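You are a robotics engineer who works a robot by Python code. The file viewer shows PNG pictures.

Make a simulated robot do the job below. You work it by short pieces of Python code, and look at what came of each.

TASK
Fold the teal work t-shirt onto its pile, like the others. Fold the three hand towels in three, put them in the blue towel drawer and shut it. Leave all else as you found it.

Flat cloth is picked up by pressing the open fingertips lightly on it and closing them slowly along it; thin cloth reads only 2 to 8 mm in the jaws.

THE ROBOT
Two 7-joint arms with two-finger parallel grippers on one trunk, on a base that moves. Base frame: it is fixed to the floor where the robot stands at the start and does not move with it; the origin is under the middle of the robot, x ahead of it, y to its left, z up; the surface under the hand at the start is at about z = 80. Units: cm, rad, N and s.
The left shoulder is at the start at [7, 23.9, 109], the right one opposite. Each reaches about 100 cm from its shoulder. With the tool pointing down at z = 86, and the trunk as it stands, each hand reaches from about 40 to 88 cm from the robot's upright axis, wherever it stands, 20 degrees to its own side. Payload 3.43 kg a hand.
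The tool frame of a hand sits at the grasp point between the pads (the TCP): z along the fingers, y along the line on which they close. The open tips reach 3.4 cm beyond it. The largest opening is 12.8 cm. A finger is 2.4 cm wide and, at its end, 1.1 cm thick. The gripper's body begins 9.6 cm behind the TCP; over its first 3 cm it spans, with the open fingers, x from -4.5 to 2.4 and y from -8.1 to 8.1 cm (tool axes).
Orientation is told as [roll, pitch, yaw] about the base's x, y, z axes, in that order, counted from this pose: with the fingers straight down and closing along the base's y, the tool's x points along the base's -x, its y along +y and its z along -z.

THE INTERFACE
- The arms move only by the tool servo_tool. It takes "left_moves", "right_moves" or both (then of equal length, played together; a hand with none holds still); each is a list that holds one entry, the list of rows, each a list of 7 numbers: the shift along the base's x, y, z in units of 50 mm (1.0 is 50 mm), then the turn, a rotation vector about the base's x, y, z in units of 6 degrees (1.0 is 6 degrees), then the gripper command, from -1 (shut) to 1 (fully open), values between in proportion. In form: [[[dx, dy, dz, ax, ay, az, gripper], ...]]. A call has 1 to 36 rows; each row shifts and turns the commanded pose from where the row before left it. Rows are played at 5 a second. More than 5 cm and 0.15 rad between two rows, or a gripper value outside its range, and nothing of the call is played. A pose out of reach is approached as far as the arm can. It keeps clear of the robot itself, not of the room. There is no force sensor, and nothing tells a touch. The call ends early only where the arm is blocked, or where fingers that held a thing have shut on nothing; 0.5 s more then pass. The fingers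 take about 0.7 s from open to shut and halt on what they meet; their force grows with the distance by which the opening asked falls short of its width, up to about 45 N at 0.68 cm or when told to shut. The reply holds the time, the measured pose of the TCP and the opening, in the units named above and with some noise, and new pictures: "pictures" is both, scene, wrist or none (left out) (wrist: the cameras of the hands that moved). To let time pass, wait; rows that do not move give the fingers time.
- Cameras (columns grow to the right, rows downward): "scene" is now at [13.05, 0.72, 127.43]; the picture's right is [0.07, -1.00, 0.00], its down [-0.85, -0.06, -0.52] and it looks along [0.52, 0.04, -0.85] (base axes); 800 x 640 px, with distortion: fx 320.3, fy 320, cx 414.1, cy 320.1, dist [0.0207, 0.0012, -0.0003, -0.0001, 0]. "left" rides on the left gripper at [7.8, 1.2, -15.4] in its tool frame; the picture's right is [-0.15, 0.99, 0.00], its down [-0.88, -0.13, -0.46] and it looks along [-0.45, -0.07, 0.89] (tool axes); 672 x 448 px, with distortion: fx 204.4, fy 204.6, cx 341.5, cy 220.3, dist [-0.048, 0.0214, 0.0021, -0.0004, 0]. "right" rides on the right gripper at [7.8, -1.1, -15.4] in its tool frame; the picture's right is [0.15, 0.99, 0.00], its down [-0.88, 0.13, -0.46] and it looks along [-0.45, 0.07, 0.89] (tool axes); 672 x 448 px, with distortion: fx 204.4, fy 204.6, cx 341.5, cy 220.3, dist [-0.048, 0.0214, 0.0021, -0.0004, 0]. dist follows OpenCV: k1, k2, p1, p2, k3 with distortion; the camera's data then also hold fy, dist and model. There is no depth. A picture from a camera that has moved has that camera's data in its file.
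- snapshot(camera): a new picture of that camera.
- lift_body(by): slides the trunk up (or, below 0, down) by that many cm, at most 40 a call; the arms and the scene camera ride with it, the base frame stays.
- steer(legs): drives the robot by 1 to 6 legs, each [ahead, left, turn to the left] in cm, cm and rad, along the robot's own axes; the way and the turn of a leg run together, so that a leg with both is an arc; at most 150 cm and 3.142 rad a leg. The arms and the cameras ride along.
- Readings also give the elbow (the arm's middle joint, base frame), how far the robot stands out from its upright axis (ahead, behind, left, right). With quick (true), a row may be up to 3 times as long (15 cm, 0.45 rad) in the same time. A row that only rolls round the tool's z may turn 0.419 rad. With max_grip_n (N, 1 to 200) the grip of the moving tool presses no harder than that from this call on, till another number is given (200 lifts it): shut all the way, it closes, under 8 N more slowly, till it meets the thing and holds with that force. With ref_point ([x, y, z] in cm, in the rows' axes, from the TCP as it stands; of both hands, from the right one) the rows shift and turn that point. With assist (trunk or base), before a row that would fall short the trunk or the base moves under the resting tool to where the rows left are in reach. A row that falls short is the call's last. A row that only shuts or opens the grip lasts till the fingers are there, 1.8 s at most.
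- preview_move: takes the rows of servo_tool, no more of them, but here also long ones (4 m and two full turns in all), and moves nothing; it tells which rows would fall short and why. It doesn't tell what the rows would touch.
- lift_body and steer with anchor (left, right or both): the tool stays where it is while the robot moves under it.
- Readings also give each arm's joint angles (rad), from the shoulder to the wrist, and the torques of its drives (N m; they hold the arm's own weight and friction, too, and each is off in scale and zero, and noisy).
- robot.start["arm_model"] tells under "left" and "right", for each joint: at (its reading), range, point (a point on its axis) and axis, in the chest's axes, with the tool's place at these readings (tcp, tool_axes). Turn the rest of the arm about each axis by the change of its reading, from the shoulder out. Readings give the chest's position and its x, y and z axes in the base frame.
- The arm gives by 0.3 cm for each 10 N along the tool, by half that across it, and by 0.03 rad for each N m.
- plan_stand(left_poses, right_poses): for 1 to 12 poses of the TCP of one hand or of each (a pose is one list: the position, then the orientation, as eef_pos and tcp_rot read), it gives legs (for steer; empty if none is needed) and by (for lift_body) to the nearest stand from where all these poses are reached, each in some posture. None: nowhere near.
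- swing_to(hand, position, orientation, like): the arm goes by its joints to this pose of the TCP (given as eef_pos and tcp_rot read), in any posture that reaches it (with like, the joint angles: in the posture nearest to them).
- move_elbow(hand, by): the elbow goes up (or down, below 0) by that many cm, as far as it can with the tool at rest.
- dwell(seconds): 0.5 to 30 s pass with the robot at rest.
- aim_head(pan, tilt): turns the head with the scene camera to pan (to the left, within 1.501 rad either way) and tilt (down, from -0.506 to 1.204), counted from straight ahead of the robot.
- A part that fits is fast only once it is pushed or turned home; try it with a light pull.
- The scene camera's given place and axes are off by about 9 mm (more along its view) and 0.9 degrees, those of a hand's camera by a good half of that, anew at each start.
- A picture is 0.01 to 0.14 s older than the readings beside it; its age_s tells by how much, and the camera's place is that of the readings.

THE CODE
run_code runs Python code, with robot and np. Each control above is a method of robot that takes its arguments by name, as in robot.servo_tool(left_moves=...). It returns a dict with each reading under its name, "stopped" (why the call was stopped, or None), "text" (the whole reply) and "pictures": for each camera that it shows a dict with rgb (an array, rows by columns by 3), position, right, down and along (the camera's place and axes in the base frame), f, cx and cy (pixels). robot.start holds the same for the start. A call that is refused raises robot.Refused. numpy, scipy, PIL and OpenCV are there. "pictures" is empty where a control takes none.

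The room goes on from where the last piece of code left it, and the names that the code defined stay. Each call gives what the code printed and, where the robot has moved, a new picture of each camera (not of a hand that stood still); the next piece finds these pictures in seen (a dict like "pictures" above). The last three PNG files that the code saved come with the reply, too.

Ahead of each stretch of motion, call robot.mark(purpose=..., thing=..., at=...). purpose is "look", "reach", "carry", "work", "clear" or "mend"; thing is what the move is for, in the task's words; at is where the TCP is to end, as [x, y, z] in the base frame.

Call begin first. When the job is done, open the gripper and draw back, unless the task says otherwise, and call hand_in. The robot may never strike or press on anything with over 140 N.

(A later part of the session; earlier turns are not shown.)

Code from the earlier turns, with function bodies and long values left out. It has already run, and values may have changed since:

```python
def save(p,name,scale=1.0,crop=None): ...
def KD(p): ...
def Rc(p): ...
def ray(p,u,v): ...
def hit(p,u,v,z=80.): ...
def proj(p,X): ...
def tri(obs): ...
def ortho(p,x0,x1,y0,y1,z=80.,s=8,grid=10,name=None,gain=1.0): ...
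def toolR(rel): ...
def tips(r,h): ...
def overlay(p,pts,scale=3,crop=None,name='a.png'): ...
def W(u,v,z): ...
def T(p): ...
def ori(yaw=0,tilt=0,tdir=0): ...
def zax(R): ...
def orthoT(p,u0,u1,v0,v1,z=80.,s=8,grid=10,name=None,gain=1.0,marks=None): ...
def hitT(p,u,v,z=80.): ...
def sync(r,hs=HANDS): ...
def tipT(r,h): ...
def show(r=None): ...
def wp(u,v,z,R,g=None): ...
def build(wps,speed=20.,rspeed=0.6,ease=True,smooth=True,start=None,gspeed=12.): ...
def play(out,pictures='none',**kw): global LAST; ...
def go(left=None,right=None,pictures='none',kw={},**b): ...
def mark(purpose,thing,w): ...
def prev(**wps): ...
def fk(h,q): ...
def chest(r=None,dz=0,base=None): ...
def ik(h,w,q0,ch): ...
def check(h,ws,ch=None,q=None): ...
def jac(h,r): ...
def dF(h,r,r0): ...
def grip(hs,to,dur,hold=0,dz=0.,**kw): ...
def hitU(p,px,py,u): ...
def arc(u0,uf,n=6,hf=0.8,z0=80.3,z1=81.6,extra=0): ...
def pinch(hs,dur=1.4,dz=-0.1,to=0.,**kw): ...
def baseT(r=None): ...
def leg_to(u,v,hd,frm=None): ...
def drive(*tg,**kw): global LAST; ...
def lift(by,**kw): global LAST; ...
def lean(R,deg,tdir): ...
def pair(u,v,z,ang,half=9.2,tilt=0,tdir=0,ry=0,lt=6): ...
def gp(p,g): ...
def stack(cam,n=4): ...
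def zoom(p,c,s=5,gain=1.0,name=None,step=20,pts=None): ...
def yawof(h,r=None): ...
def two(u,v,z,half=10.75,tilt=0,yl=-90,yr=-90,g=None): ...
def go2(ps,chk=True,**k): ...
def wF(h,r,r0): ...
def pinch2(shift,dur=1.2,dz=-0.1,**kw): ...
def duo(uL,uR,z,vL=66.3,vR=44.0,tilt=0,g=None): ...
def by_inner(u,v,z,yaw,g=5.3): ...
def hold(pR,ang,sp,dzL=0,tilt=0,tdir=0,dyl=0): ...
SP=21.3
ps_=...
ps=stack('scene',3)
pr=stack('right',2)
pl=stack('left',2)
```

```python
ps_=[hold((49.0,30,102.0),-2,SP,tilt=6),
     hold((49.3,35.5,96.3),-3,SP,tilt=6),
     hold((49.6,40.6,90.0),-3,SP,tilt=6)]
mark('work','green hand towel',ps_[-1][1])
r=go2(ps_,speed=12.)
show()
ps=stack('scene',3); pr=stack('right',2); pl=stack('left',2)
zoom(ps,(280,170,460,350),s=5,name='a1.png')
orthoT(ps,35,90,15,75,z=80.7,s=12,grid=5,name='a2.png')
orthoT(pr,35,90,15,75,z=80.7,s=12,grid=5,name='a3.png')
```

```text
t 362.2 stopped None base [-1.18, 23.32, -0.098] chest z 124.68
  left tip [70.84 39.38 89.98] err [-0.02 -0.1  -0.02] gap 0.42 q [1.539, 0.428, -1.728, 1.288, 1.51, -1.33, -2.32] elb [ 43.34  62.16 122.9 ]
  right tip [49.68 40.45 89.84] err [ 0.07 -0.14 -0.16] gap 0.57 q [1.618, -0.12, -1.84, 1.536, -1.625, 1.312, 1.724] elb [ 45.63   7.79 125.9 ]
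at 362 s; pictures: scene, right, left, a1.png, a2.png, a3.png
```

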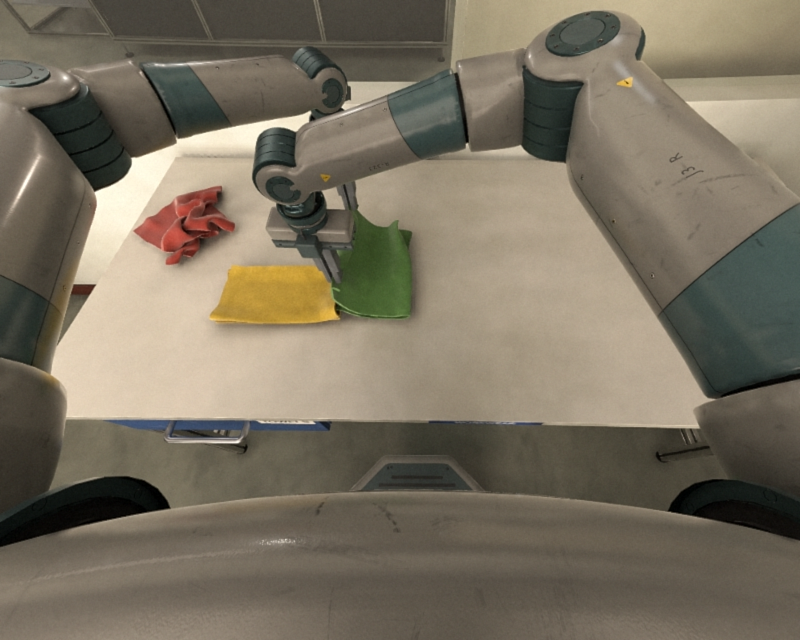

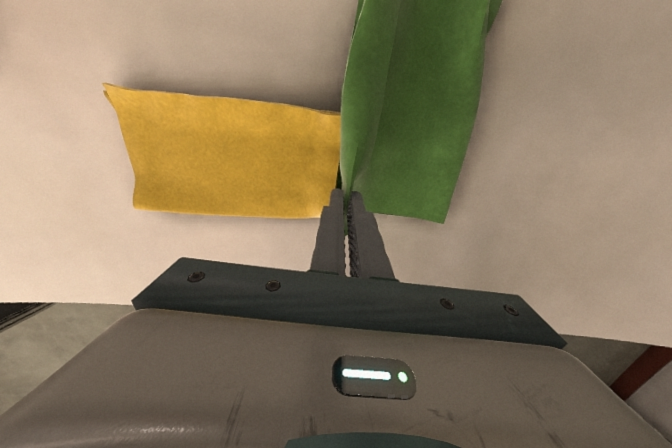

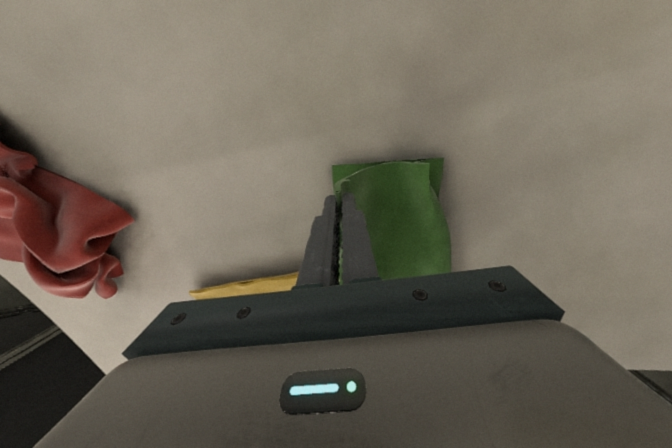

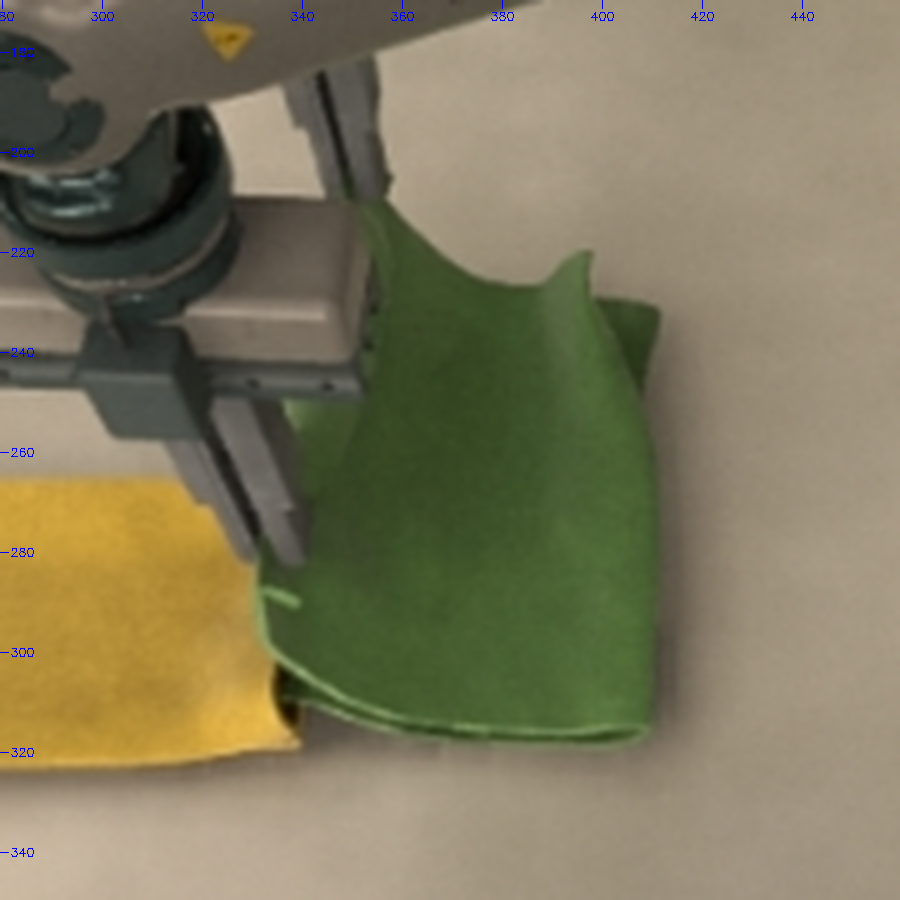

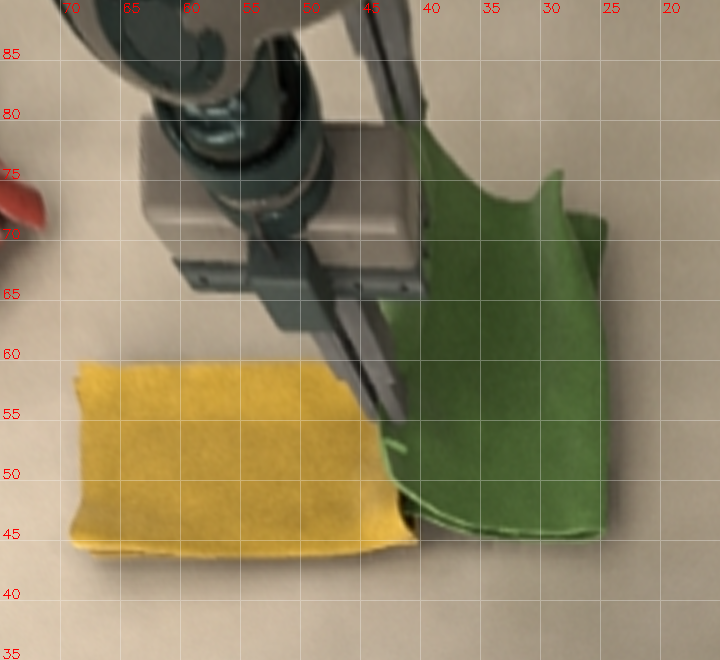

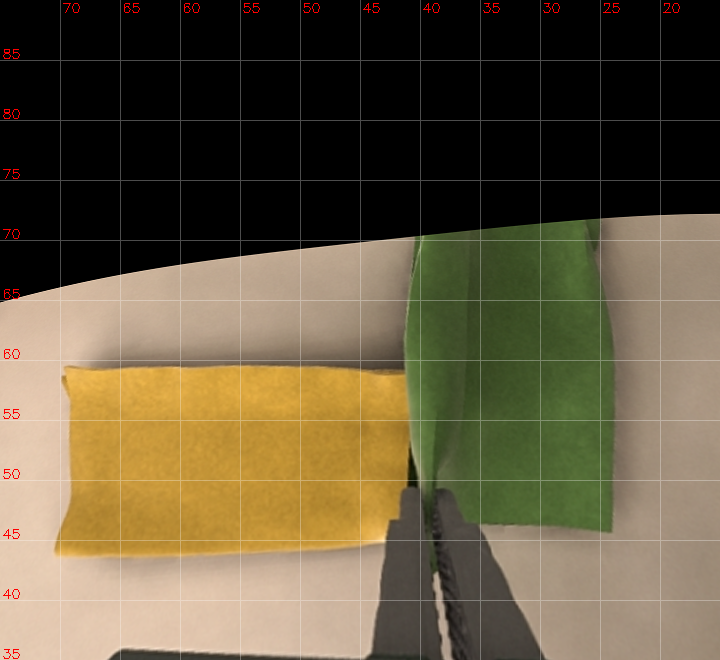

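```python
pl=stack('left',5)
zoom(pl,(310,135,470,290),s=6,gain=1.8,name='a1.png')
ps=stack('scene',5)
zoom(ps,(340,195,430,275),s=10,gain=1.5,name='a2.png',step=10)
X,e=tri([(ps,397.5,220),(pl,428,162)]); print(T(X),e)
X,e=tri([(ps,411.5,231.5),(pl,443,158)]); print(T(X),e)
```

```text
[72.37 28.23 83.7 ] [0.24, 0.24]
[71.95 24.72 80.06] [0.32, 0.32]
at 362 s; pictures: a1.png, a2.png
```

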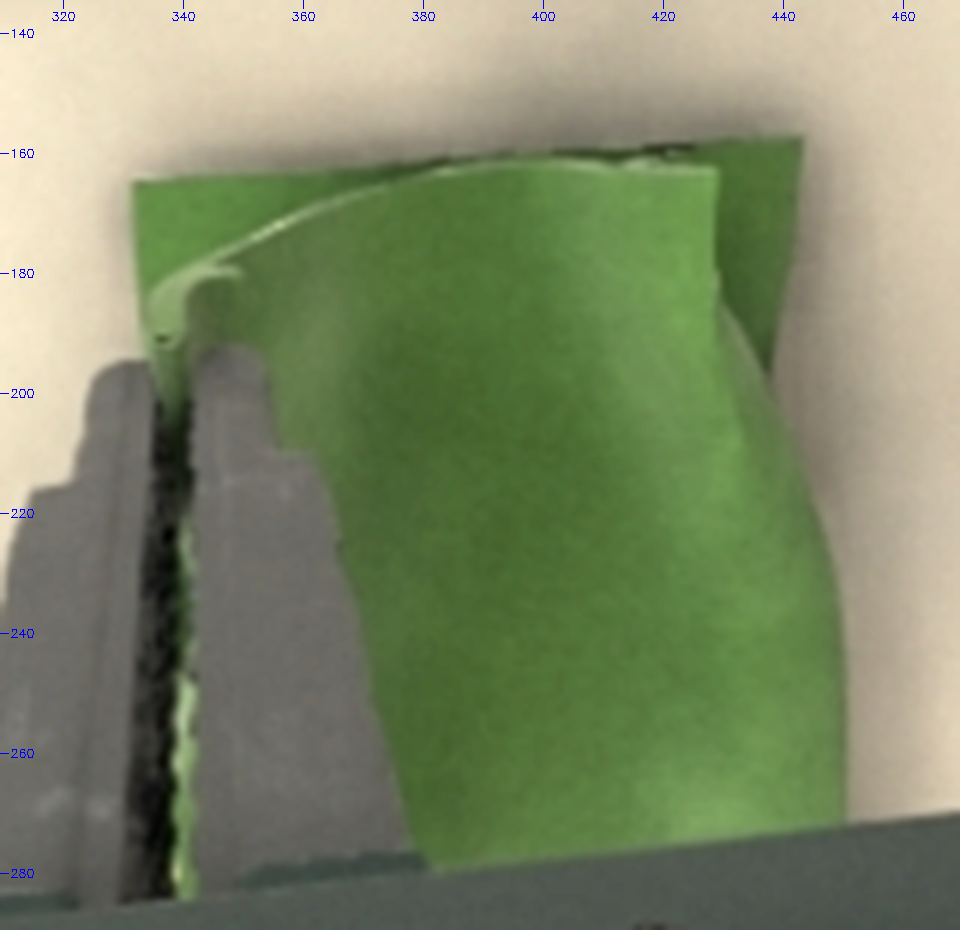

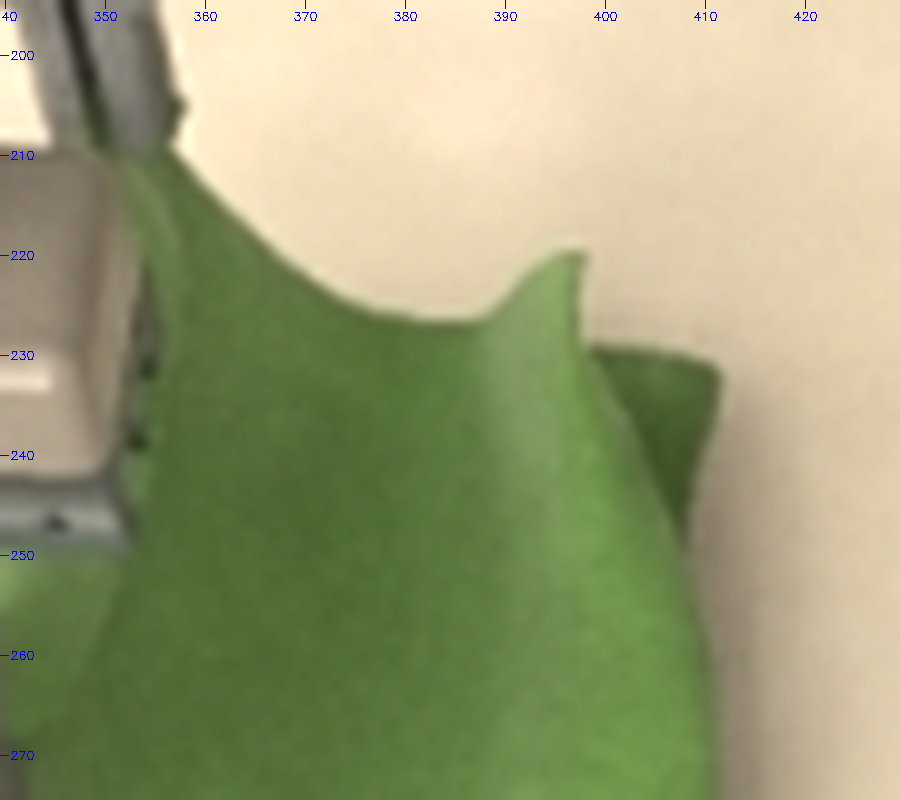

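```python
ps_=[hold((49.6,42.0,96.6),0.5,SP,dzL=0.6,tilt=6)]
mark('mend','green hand towel',ps_[-1][1])
r=go2(ps_,speed=8.)
show()
ps=stack('scene',3); pr=stack('right',2); pl=stack('left',3)
zoom(ps,(280,170,460,350),s=5,name='a1.png')
zoom(pl,(300,135,470,290),s=5,gain=1.8,name='a2.png')
orthoT(pr,35,90,15,75,z=80.7,s=12,grid=5,name='a3.png')
```

```text
t 363.9 stopped None base [-1.18, 23.32, -0.098] chest z 124.98
  left tip [70.87 42.13 97.12] err [-0.02 -0.05 -0.08] gap 0.42 q [1.628, 0.485, -1.696, 1.323, 1.567, -1.415, -2.3] elb [ 42.39  64.47 126.9 ]
  right tip [49.67 41.86 96.46] err [ 0.06 -0.14 -0.14] gap 0.57 q [1.698, -0.136, -1.759, 1.517, -1.539, 1.382, 1.646] elb [ 45.15   8.55 129.8 ]
at 364 s; pictures: scene, right, left, a1.png, a2.png, a3.png
```

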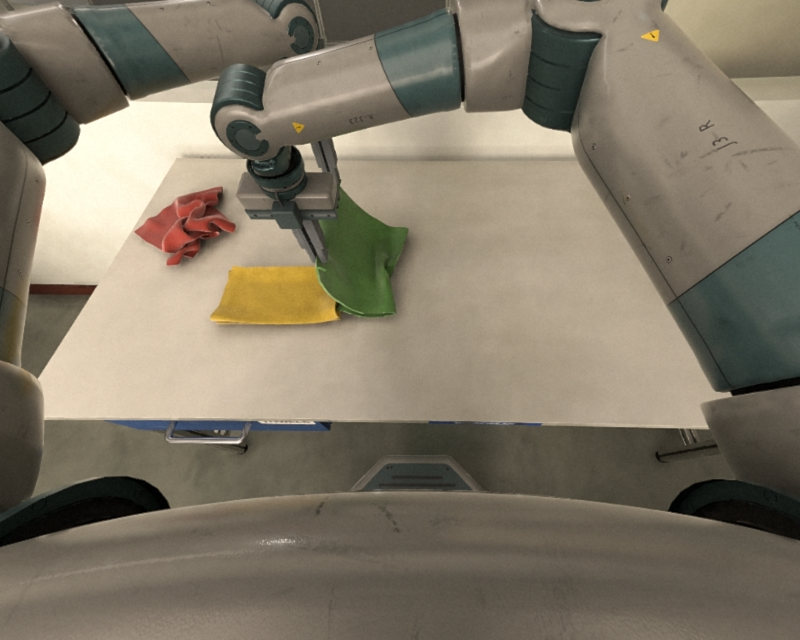

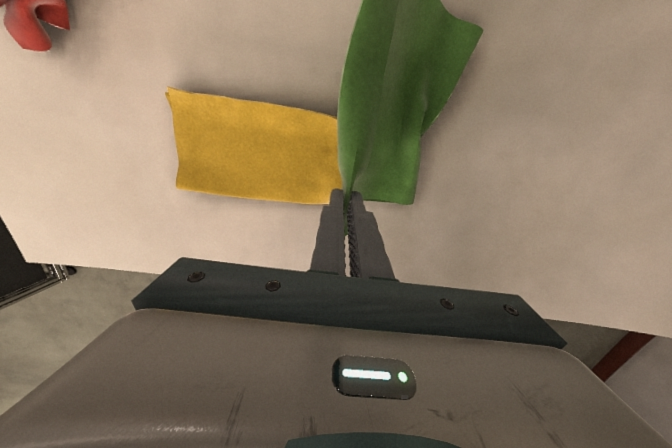

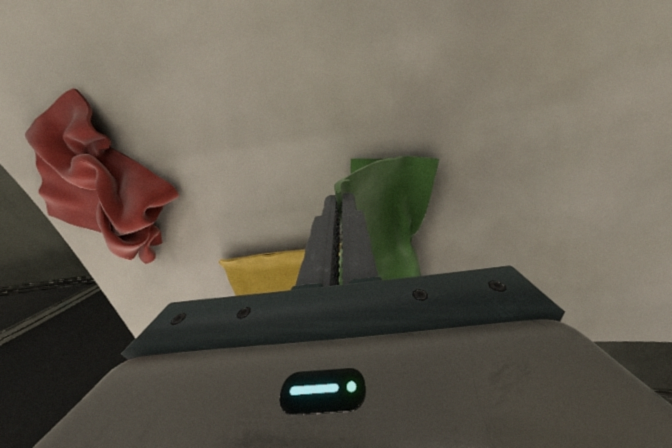

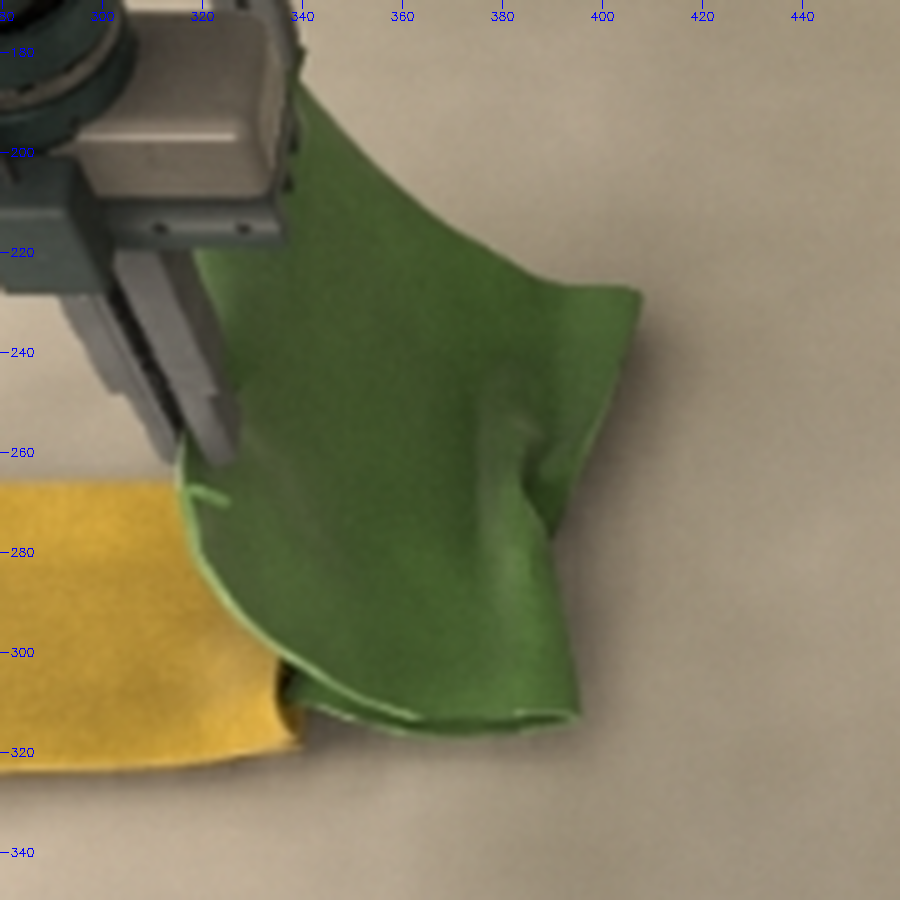

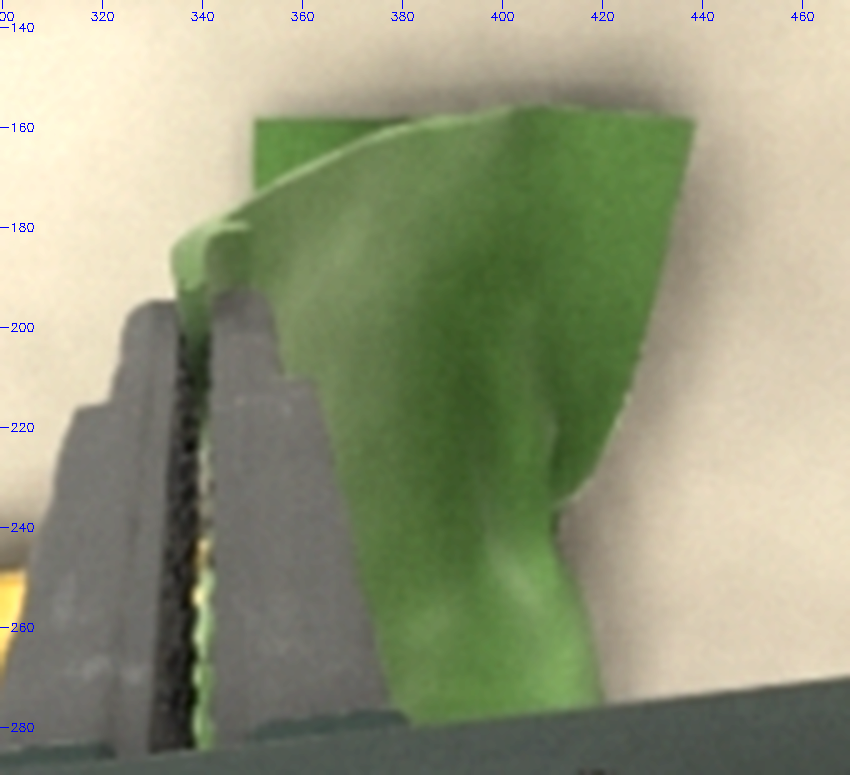

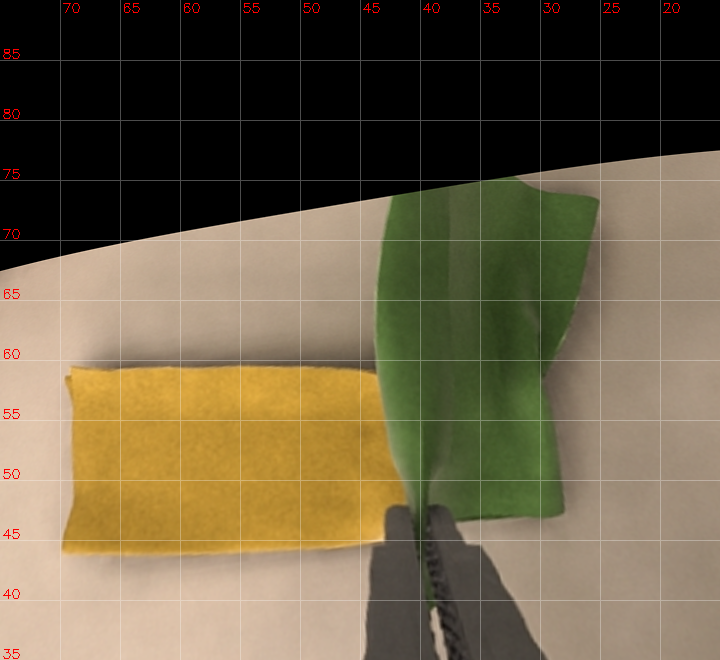

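```python
SP=21.6
ps_=[hold((49.3,36.0,101.3),-2.5,SP-0.1,dzL=0.3,tilt=5),
     hold((48.9,30.0,104.0),-5,SP,tilt=4),
     hold((48.7,25.8,103.8),-5,SP,tilt=3)]
mark('mend','green hand towel',ps_[-1][1])
r=go2(ps_,speed=12.)
show()
ps=stack('scene',3); pr=stack('right',2); pl=stack('left',3)
zoom(ps,(280,170,460,350),s=5,name='a1.png')
zoom(pl,(240,135,410,290),s=5,gain=1.8,name='a2.png')
orthoT(pr,35,90,15,75,z=80.4,s=12,grid=5,name='a3.png')
```

```text
t 367.7 stopped None base [-1.18, 23.32, -0.098] chest z 125.11
  left tip [ 70.25  23.81 103.74] err [ 0.02 -0.09 -0.06] gap 0.42 q [1.689, 0.12, -1.627, 1.073, 1.649, -1.552, -2.283] elb [ 45.82  49.35 130.  ]
  right tip [ 48.8   25.65 103.62] err [ 0.09 -0.16 -0.18] gap 0.57 q [1.812, 0.248, -1.703, 1.874, -1.422, 1.436, 1.698] elb [ 44.79  -7.88 134.8 ]
at 368 s; pictures: scene, right, left, a1.png, a2.png, a3.png
```

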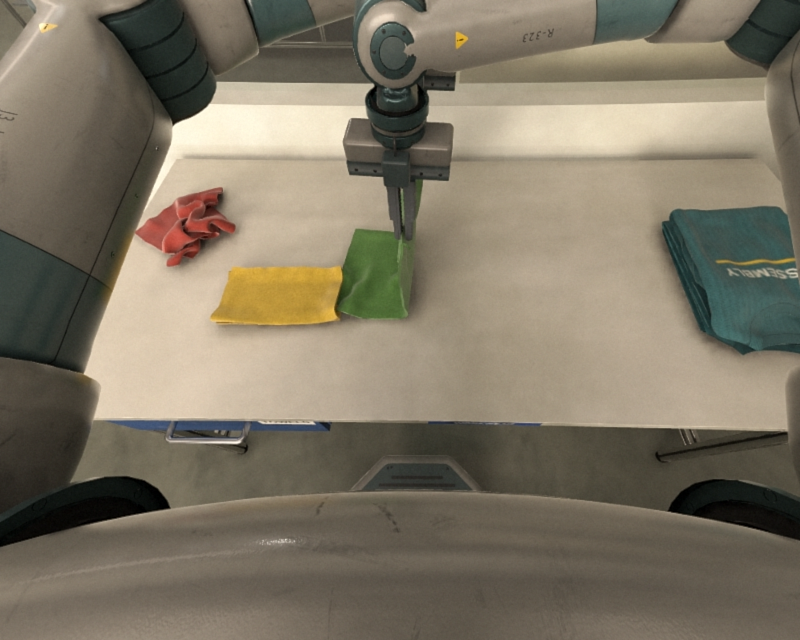

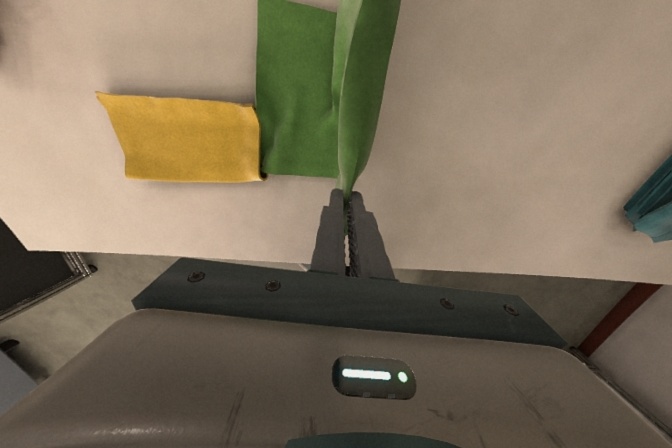

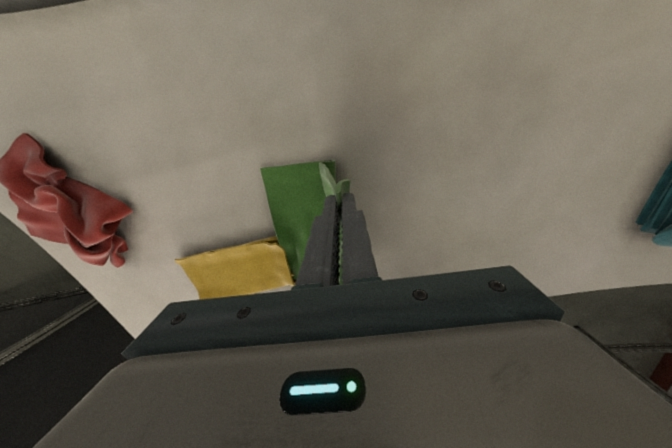

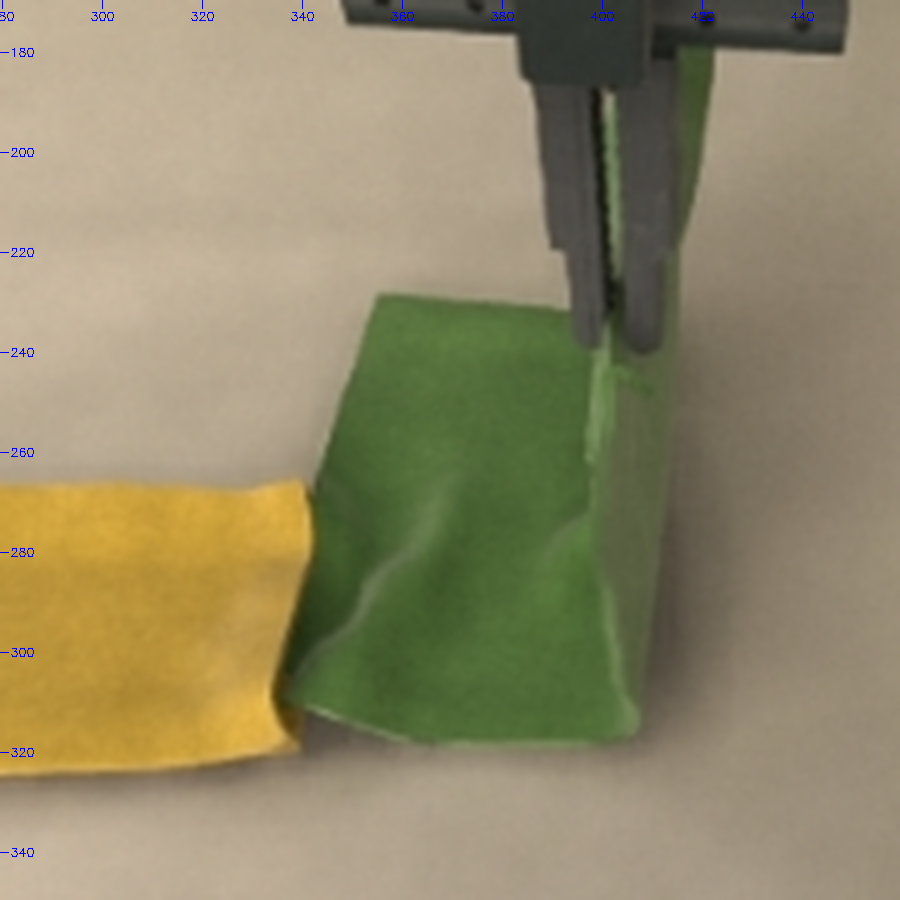

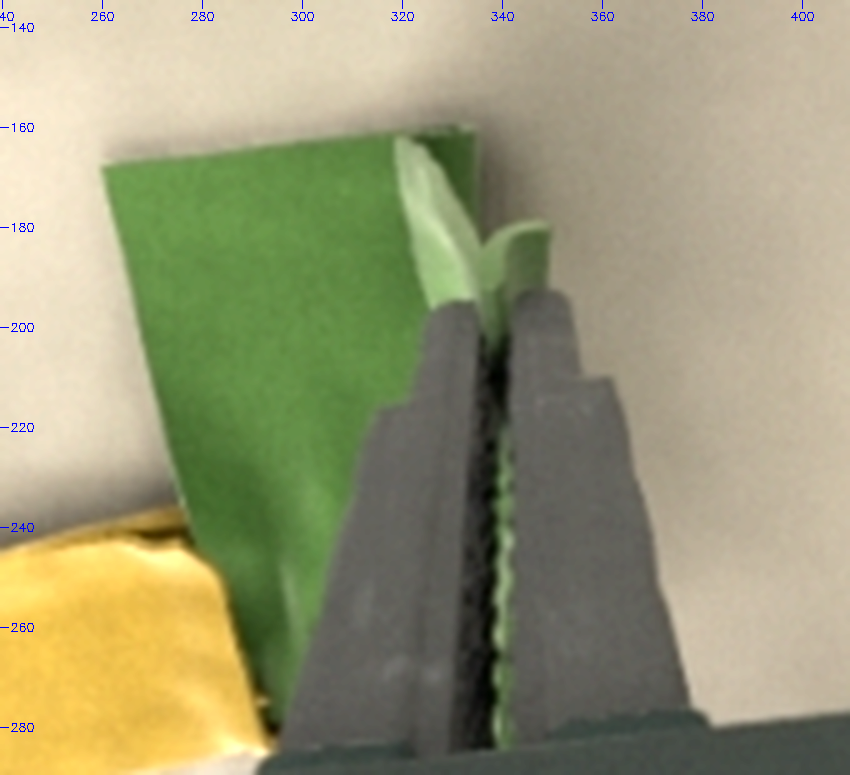

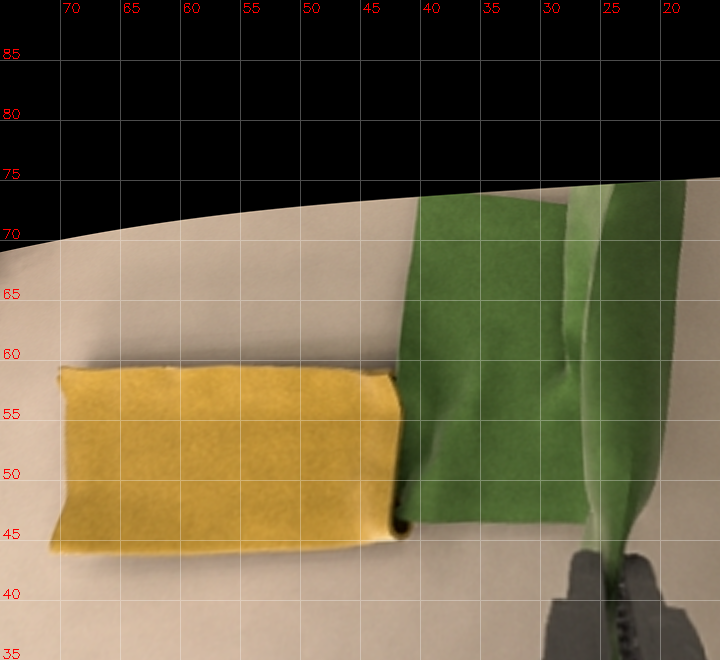

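```python
ps_=[hold((49.0,30.0,103.0),-4.5,SP,dzL=1.4,tilt=3),
     hold((49.3,34.2,99.8),-4,SP,dzL=1.4,tilt=3),
     hold((49.6,38.0,96.0),-3.5,SP,dzL=1.3,tilt=4),
     hold((49.8,41.2,91.5),-3.5,SP,dzL=1.2,tilt=5)]
mark('work','green hand towel',ps_[-1][1])
r=go2(ps_,speed=10.)
show()
ps=stack('scene',3); pr=stack('right',2); pl=stack('left',3)
zoom(ps,(280,170,460,350),s=5,name='a1.png')
zoom(pl,(300,135,470,290),s=5,gain=1.8,name='a2.png')
orthoT(pr,35,90,15,75,z=80.7,s=12,grid=5,name='a3.png')
```

```text
t 372.2 stopped None base [-1.18, 23.32, -0.098] chest z 125.27
  left tip [71.34 39.9  92.67] err [-0.01  0.05 -0.03] gap 0.42 q [1.553, 0.429, -1.693, 1.262, 1.531, -1.375, -2.365] elb [ 43.33  62.26 124.2 ]
  right tip [49.83 41.06 91.39] err [ 0.02 -0.15 -0.11] gap 0.57 q [1.62, -0.126, -1.813, 1.508, -1.6, 1.33, 1.709] elb [ 45.51   7.98 126.6 ]
at 372 s; pictures: scene, right, left, a1.png, a2.png, a3.png
```

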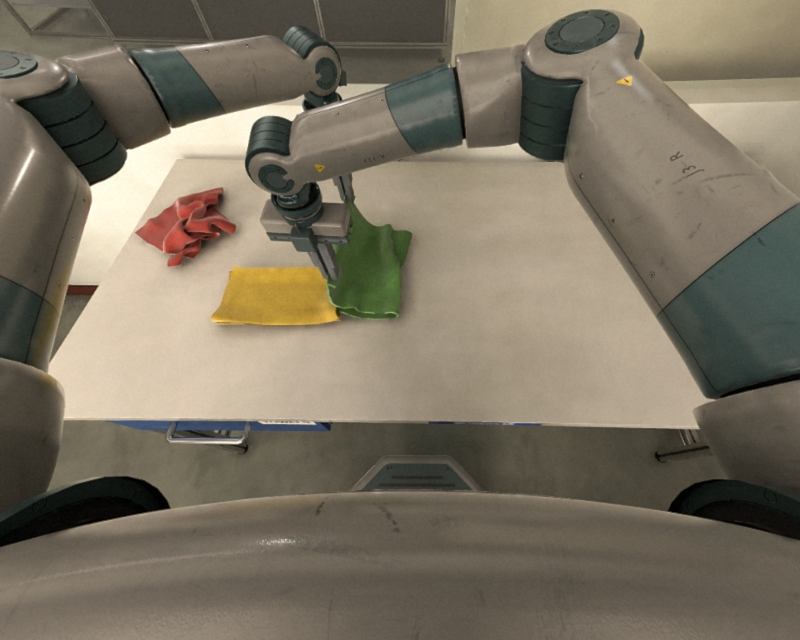

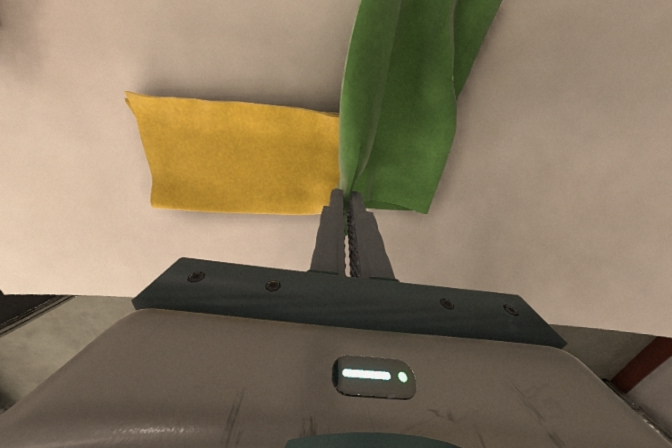

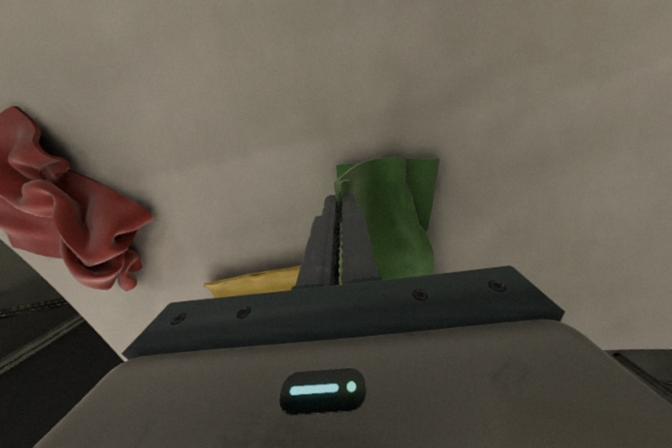

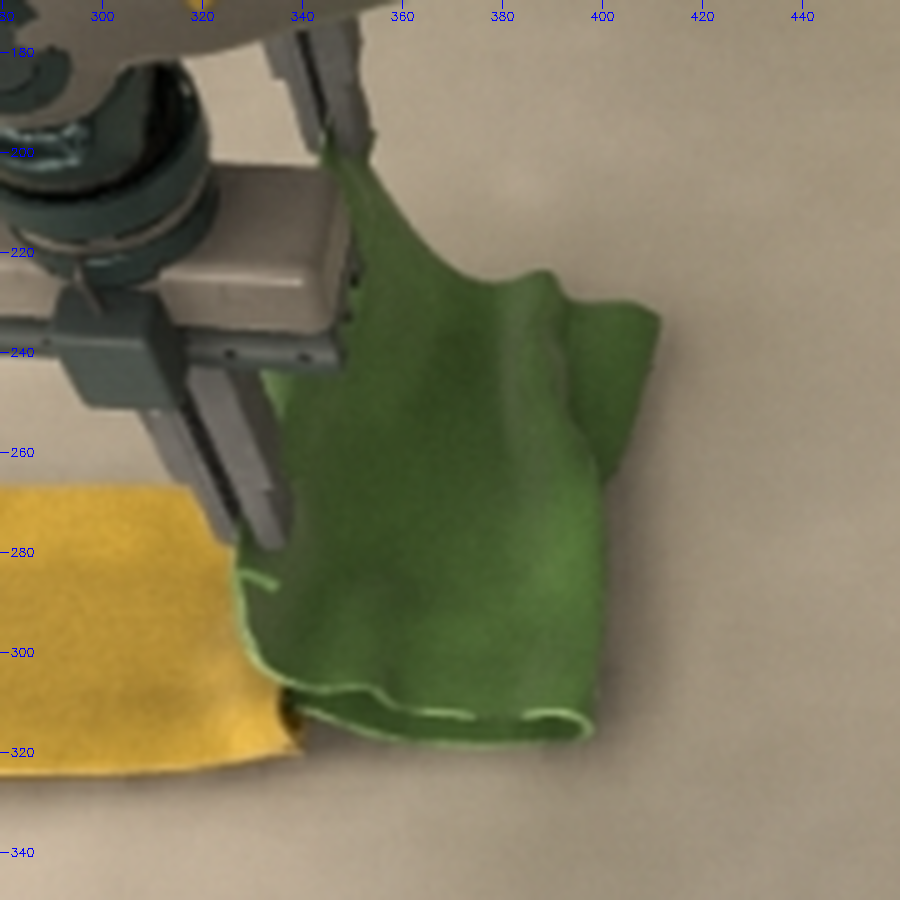

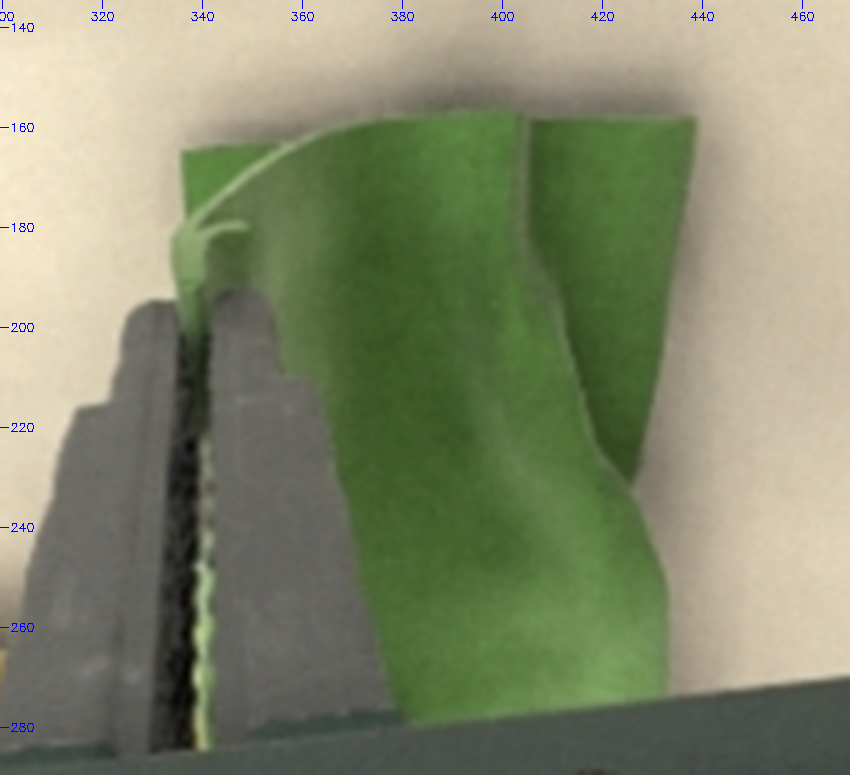

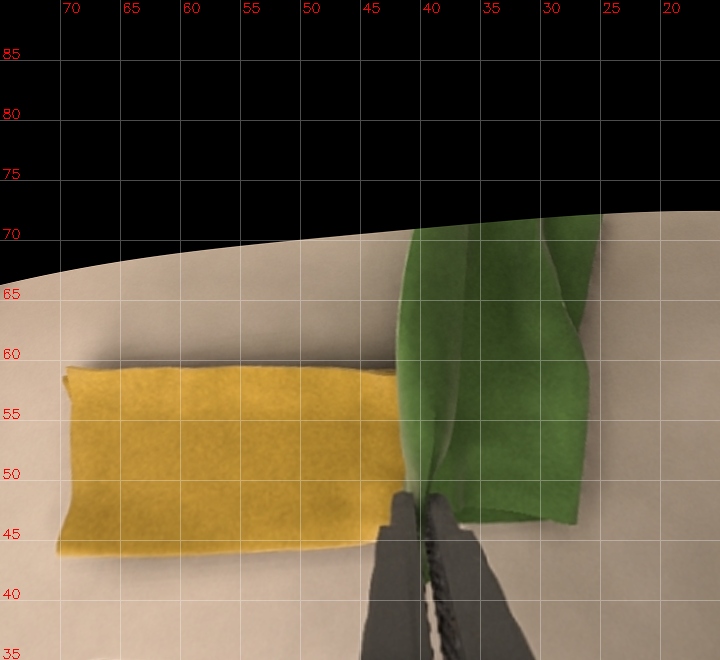

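```python
ps_=[hold((49.8,42.6,91.0),1.8,SP,dzL=1.2,tilt=5)]
mark('work','green hand towel',ps_[-1][1])
r=go2(ps_,speed=6.)
show()
ps=stack('scene',3); pr=stack('right',2); pl=stack('left',3)
zoom(ps,(280,170,460,350),s=5,name='a1.png')
zoom(pl,(300,135,490,290),s=5,gain=1.8,name='a2.png')
orthoT(pr,35,90,15,75,z=80.7,s=12,grid=5,name='a3.png')
```

```text
t 374.2 stopped None base [-1.18, 23.32, -0.098] chest z 125.07
  left tip [71.36 43.29 92.11] err [-0.02  0.03 -0.09] gap 0.42 q [1.567, 0.48, -1.731, 1.269, 1.553, -1.351, -2.32] elb [ 42.51  64.28 124.5 ]
  right tip [49.81 42.45 90.87] err [-0.   -0.14 -0.13] gap 0.57 q [1.62, -0.162, -1.826, 1.464, -1.588, 1.321, 1.611] elb [ 45.14   9.55 126.3 ]
at 374 s; pictures: scene, right, left, a1.png, a2.png, a3.png
```

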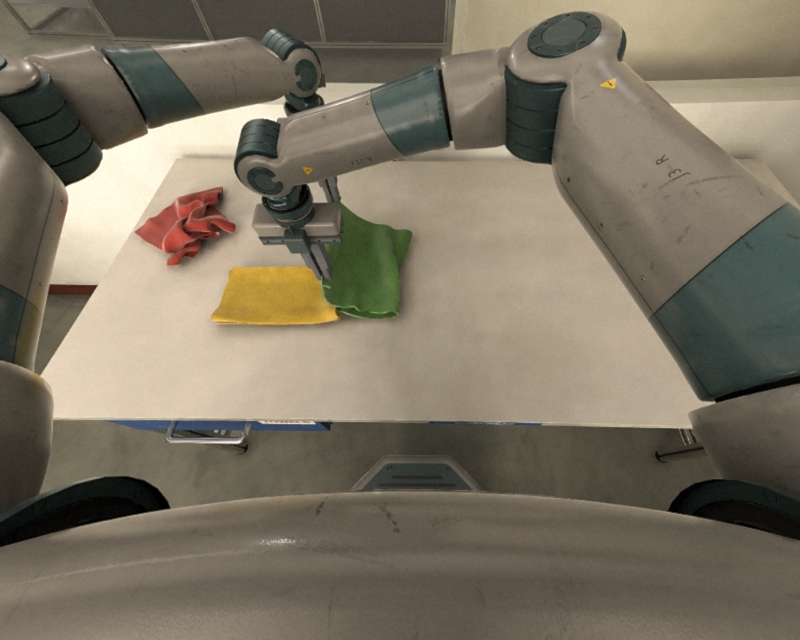

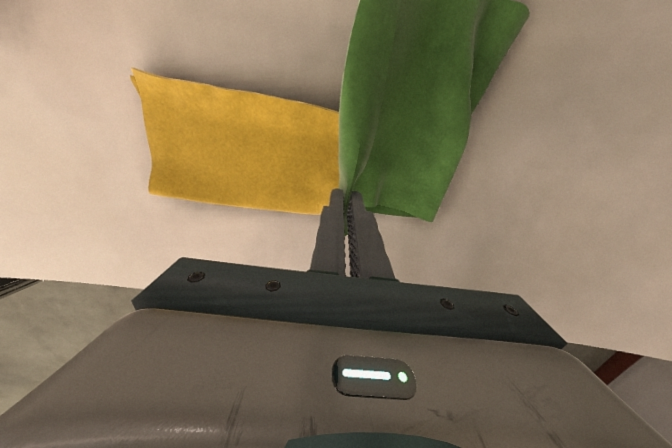

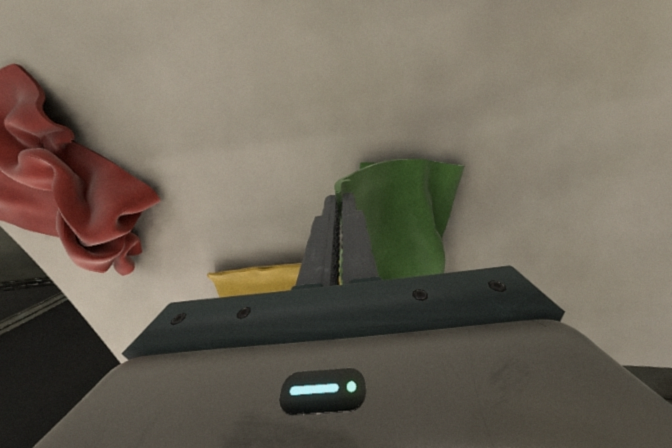

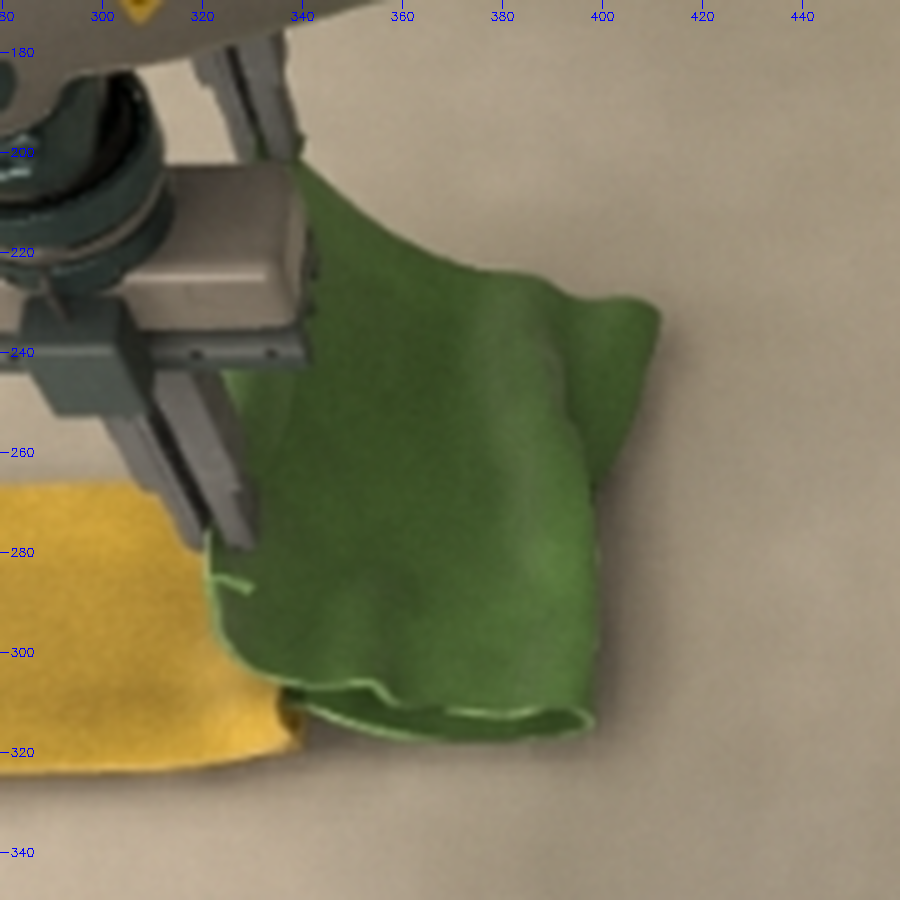

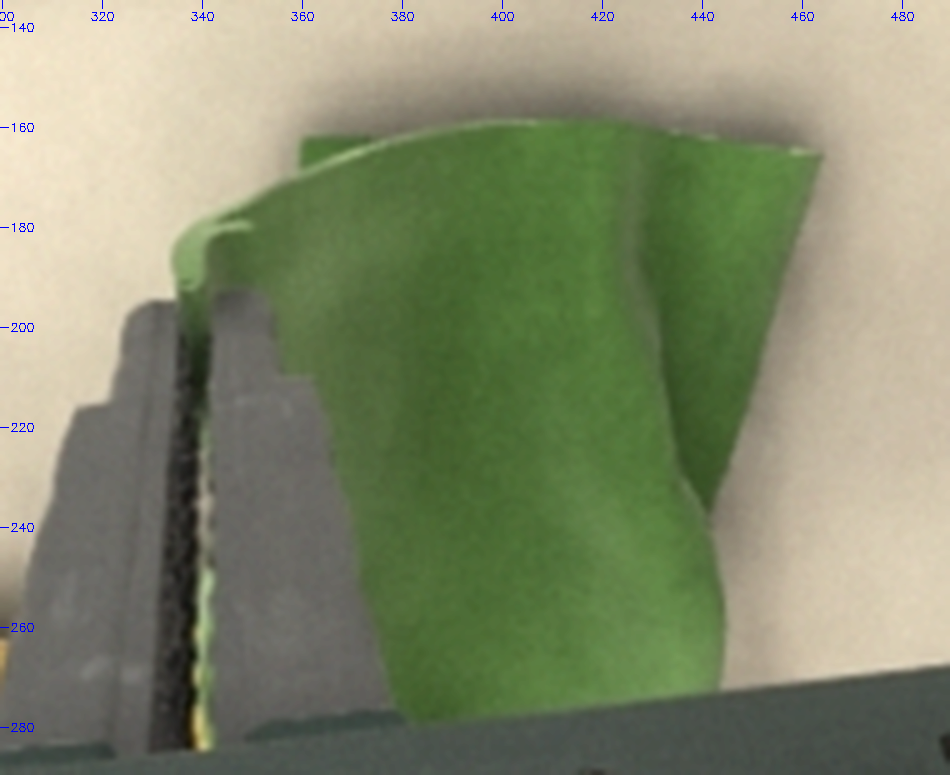

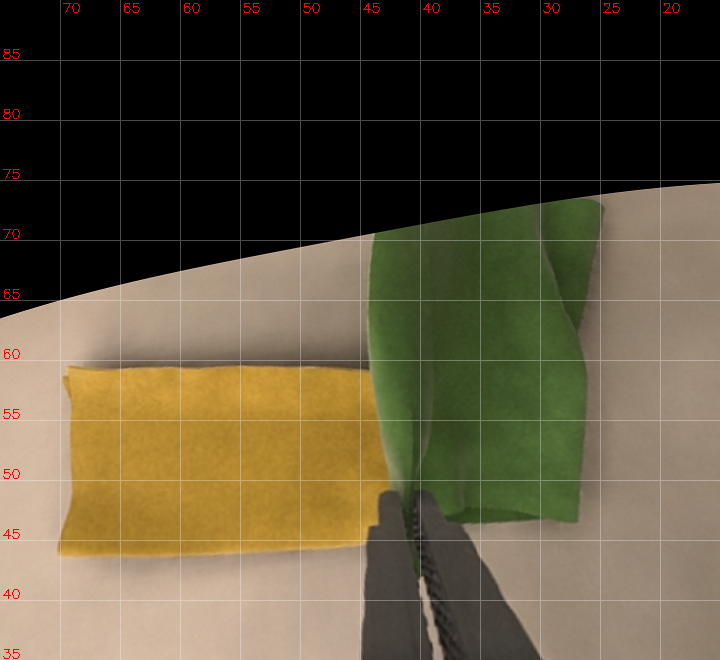

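```python
ps_=[hold((49.8,41.6,89.0),-3,SP,dzL=1.1,tilt=5),
     hold((49.7,37.8,87.2),-5,SP,dzL=0.7,tilt=5),
     hold((49.5,33.2,84.8),-6,SP,dzL=0.2,tilt=4),
     hold((49.5,33.9,82.4),-6,SP,dzL=0.0,tilt=4)]
mark('work','green hand towel',ps_[-1][1])
r=go2(ps_,speed=8.)
show()
ps=stack('scene',3); pr=stack('right',2); pl=stack('left',3)
zoom(ps,(280,170,460,350),s=5,name='a1.png')
zoom(pl,(230,100,480,290),s=4,gain=1.8,name='a2.png')
orthoT(pr,35,90,15,75,z=81.2,s=12,grid=5,name='a3.png')
```

```text
t 377.3 stopped None base [-1.18, 23.32, -0.098] chest z 125.1
  left tip [70.89 31.49 82.55] err [-0.11 -0.13  0.15] gap 0.42 q [1.424, 0.236, -1.751, 1.094, 1.484, -1.267, -2.367] elb [ 44.99  54.29 118.4 ]
  right tip [49.51 33.71 82.44] err [-0.01 -0.18  0.04] gap 0.57 q [1.515, 0.012, -1.929, 1.625, -1.73, 1.223, 1.773] elb [ 46.25   2.03 121.6 ]
at 377 s; pictures: scene, right, left, a1.png, a2.png, a3.png
```

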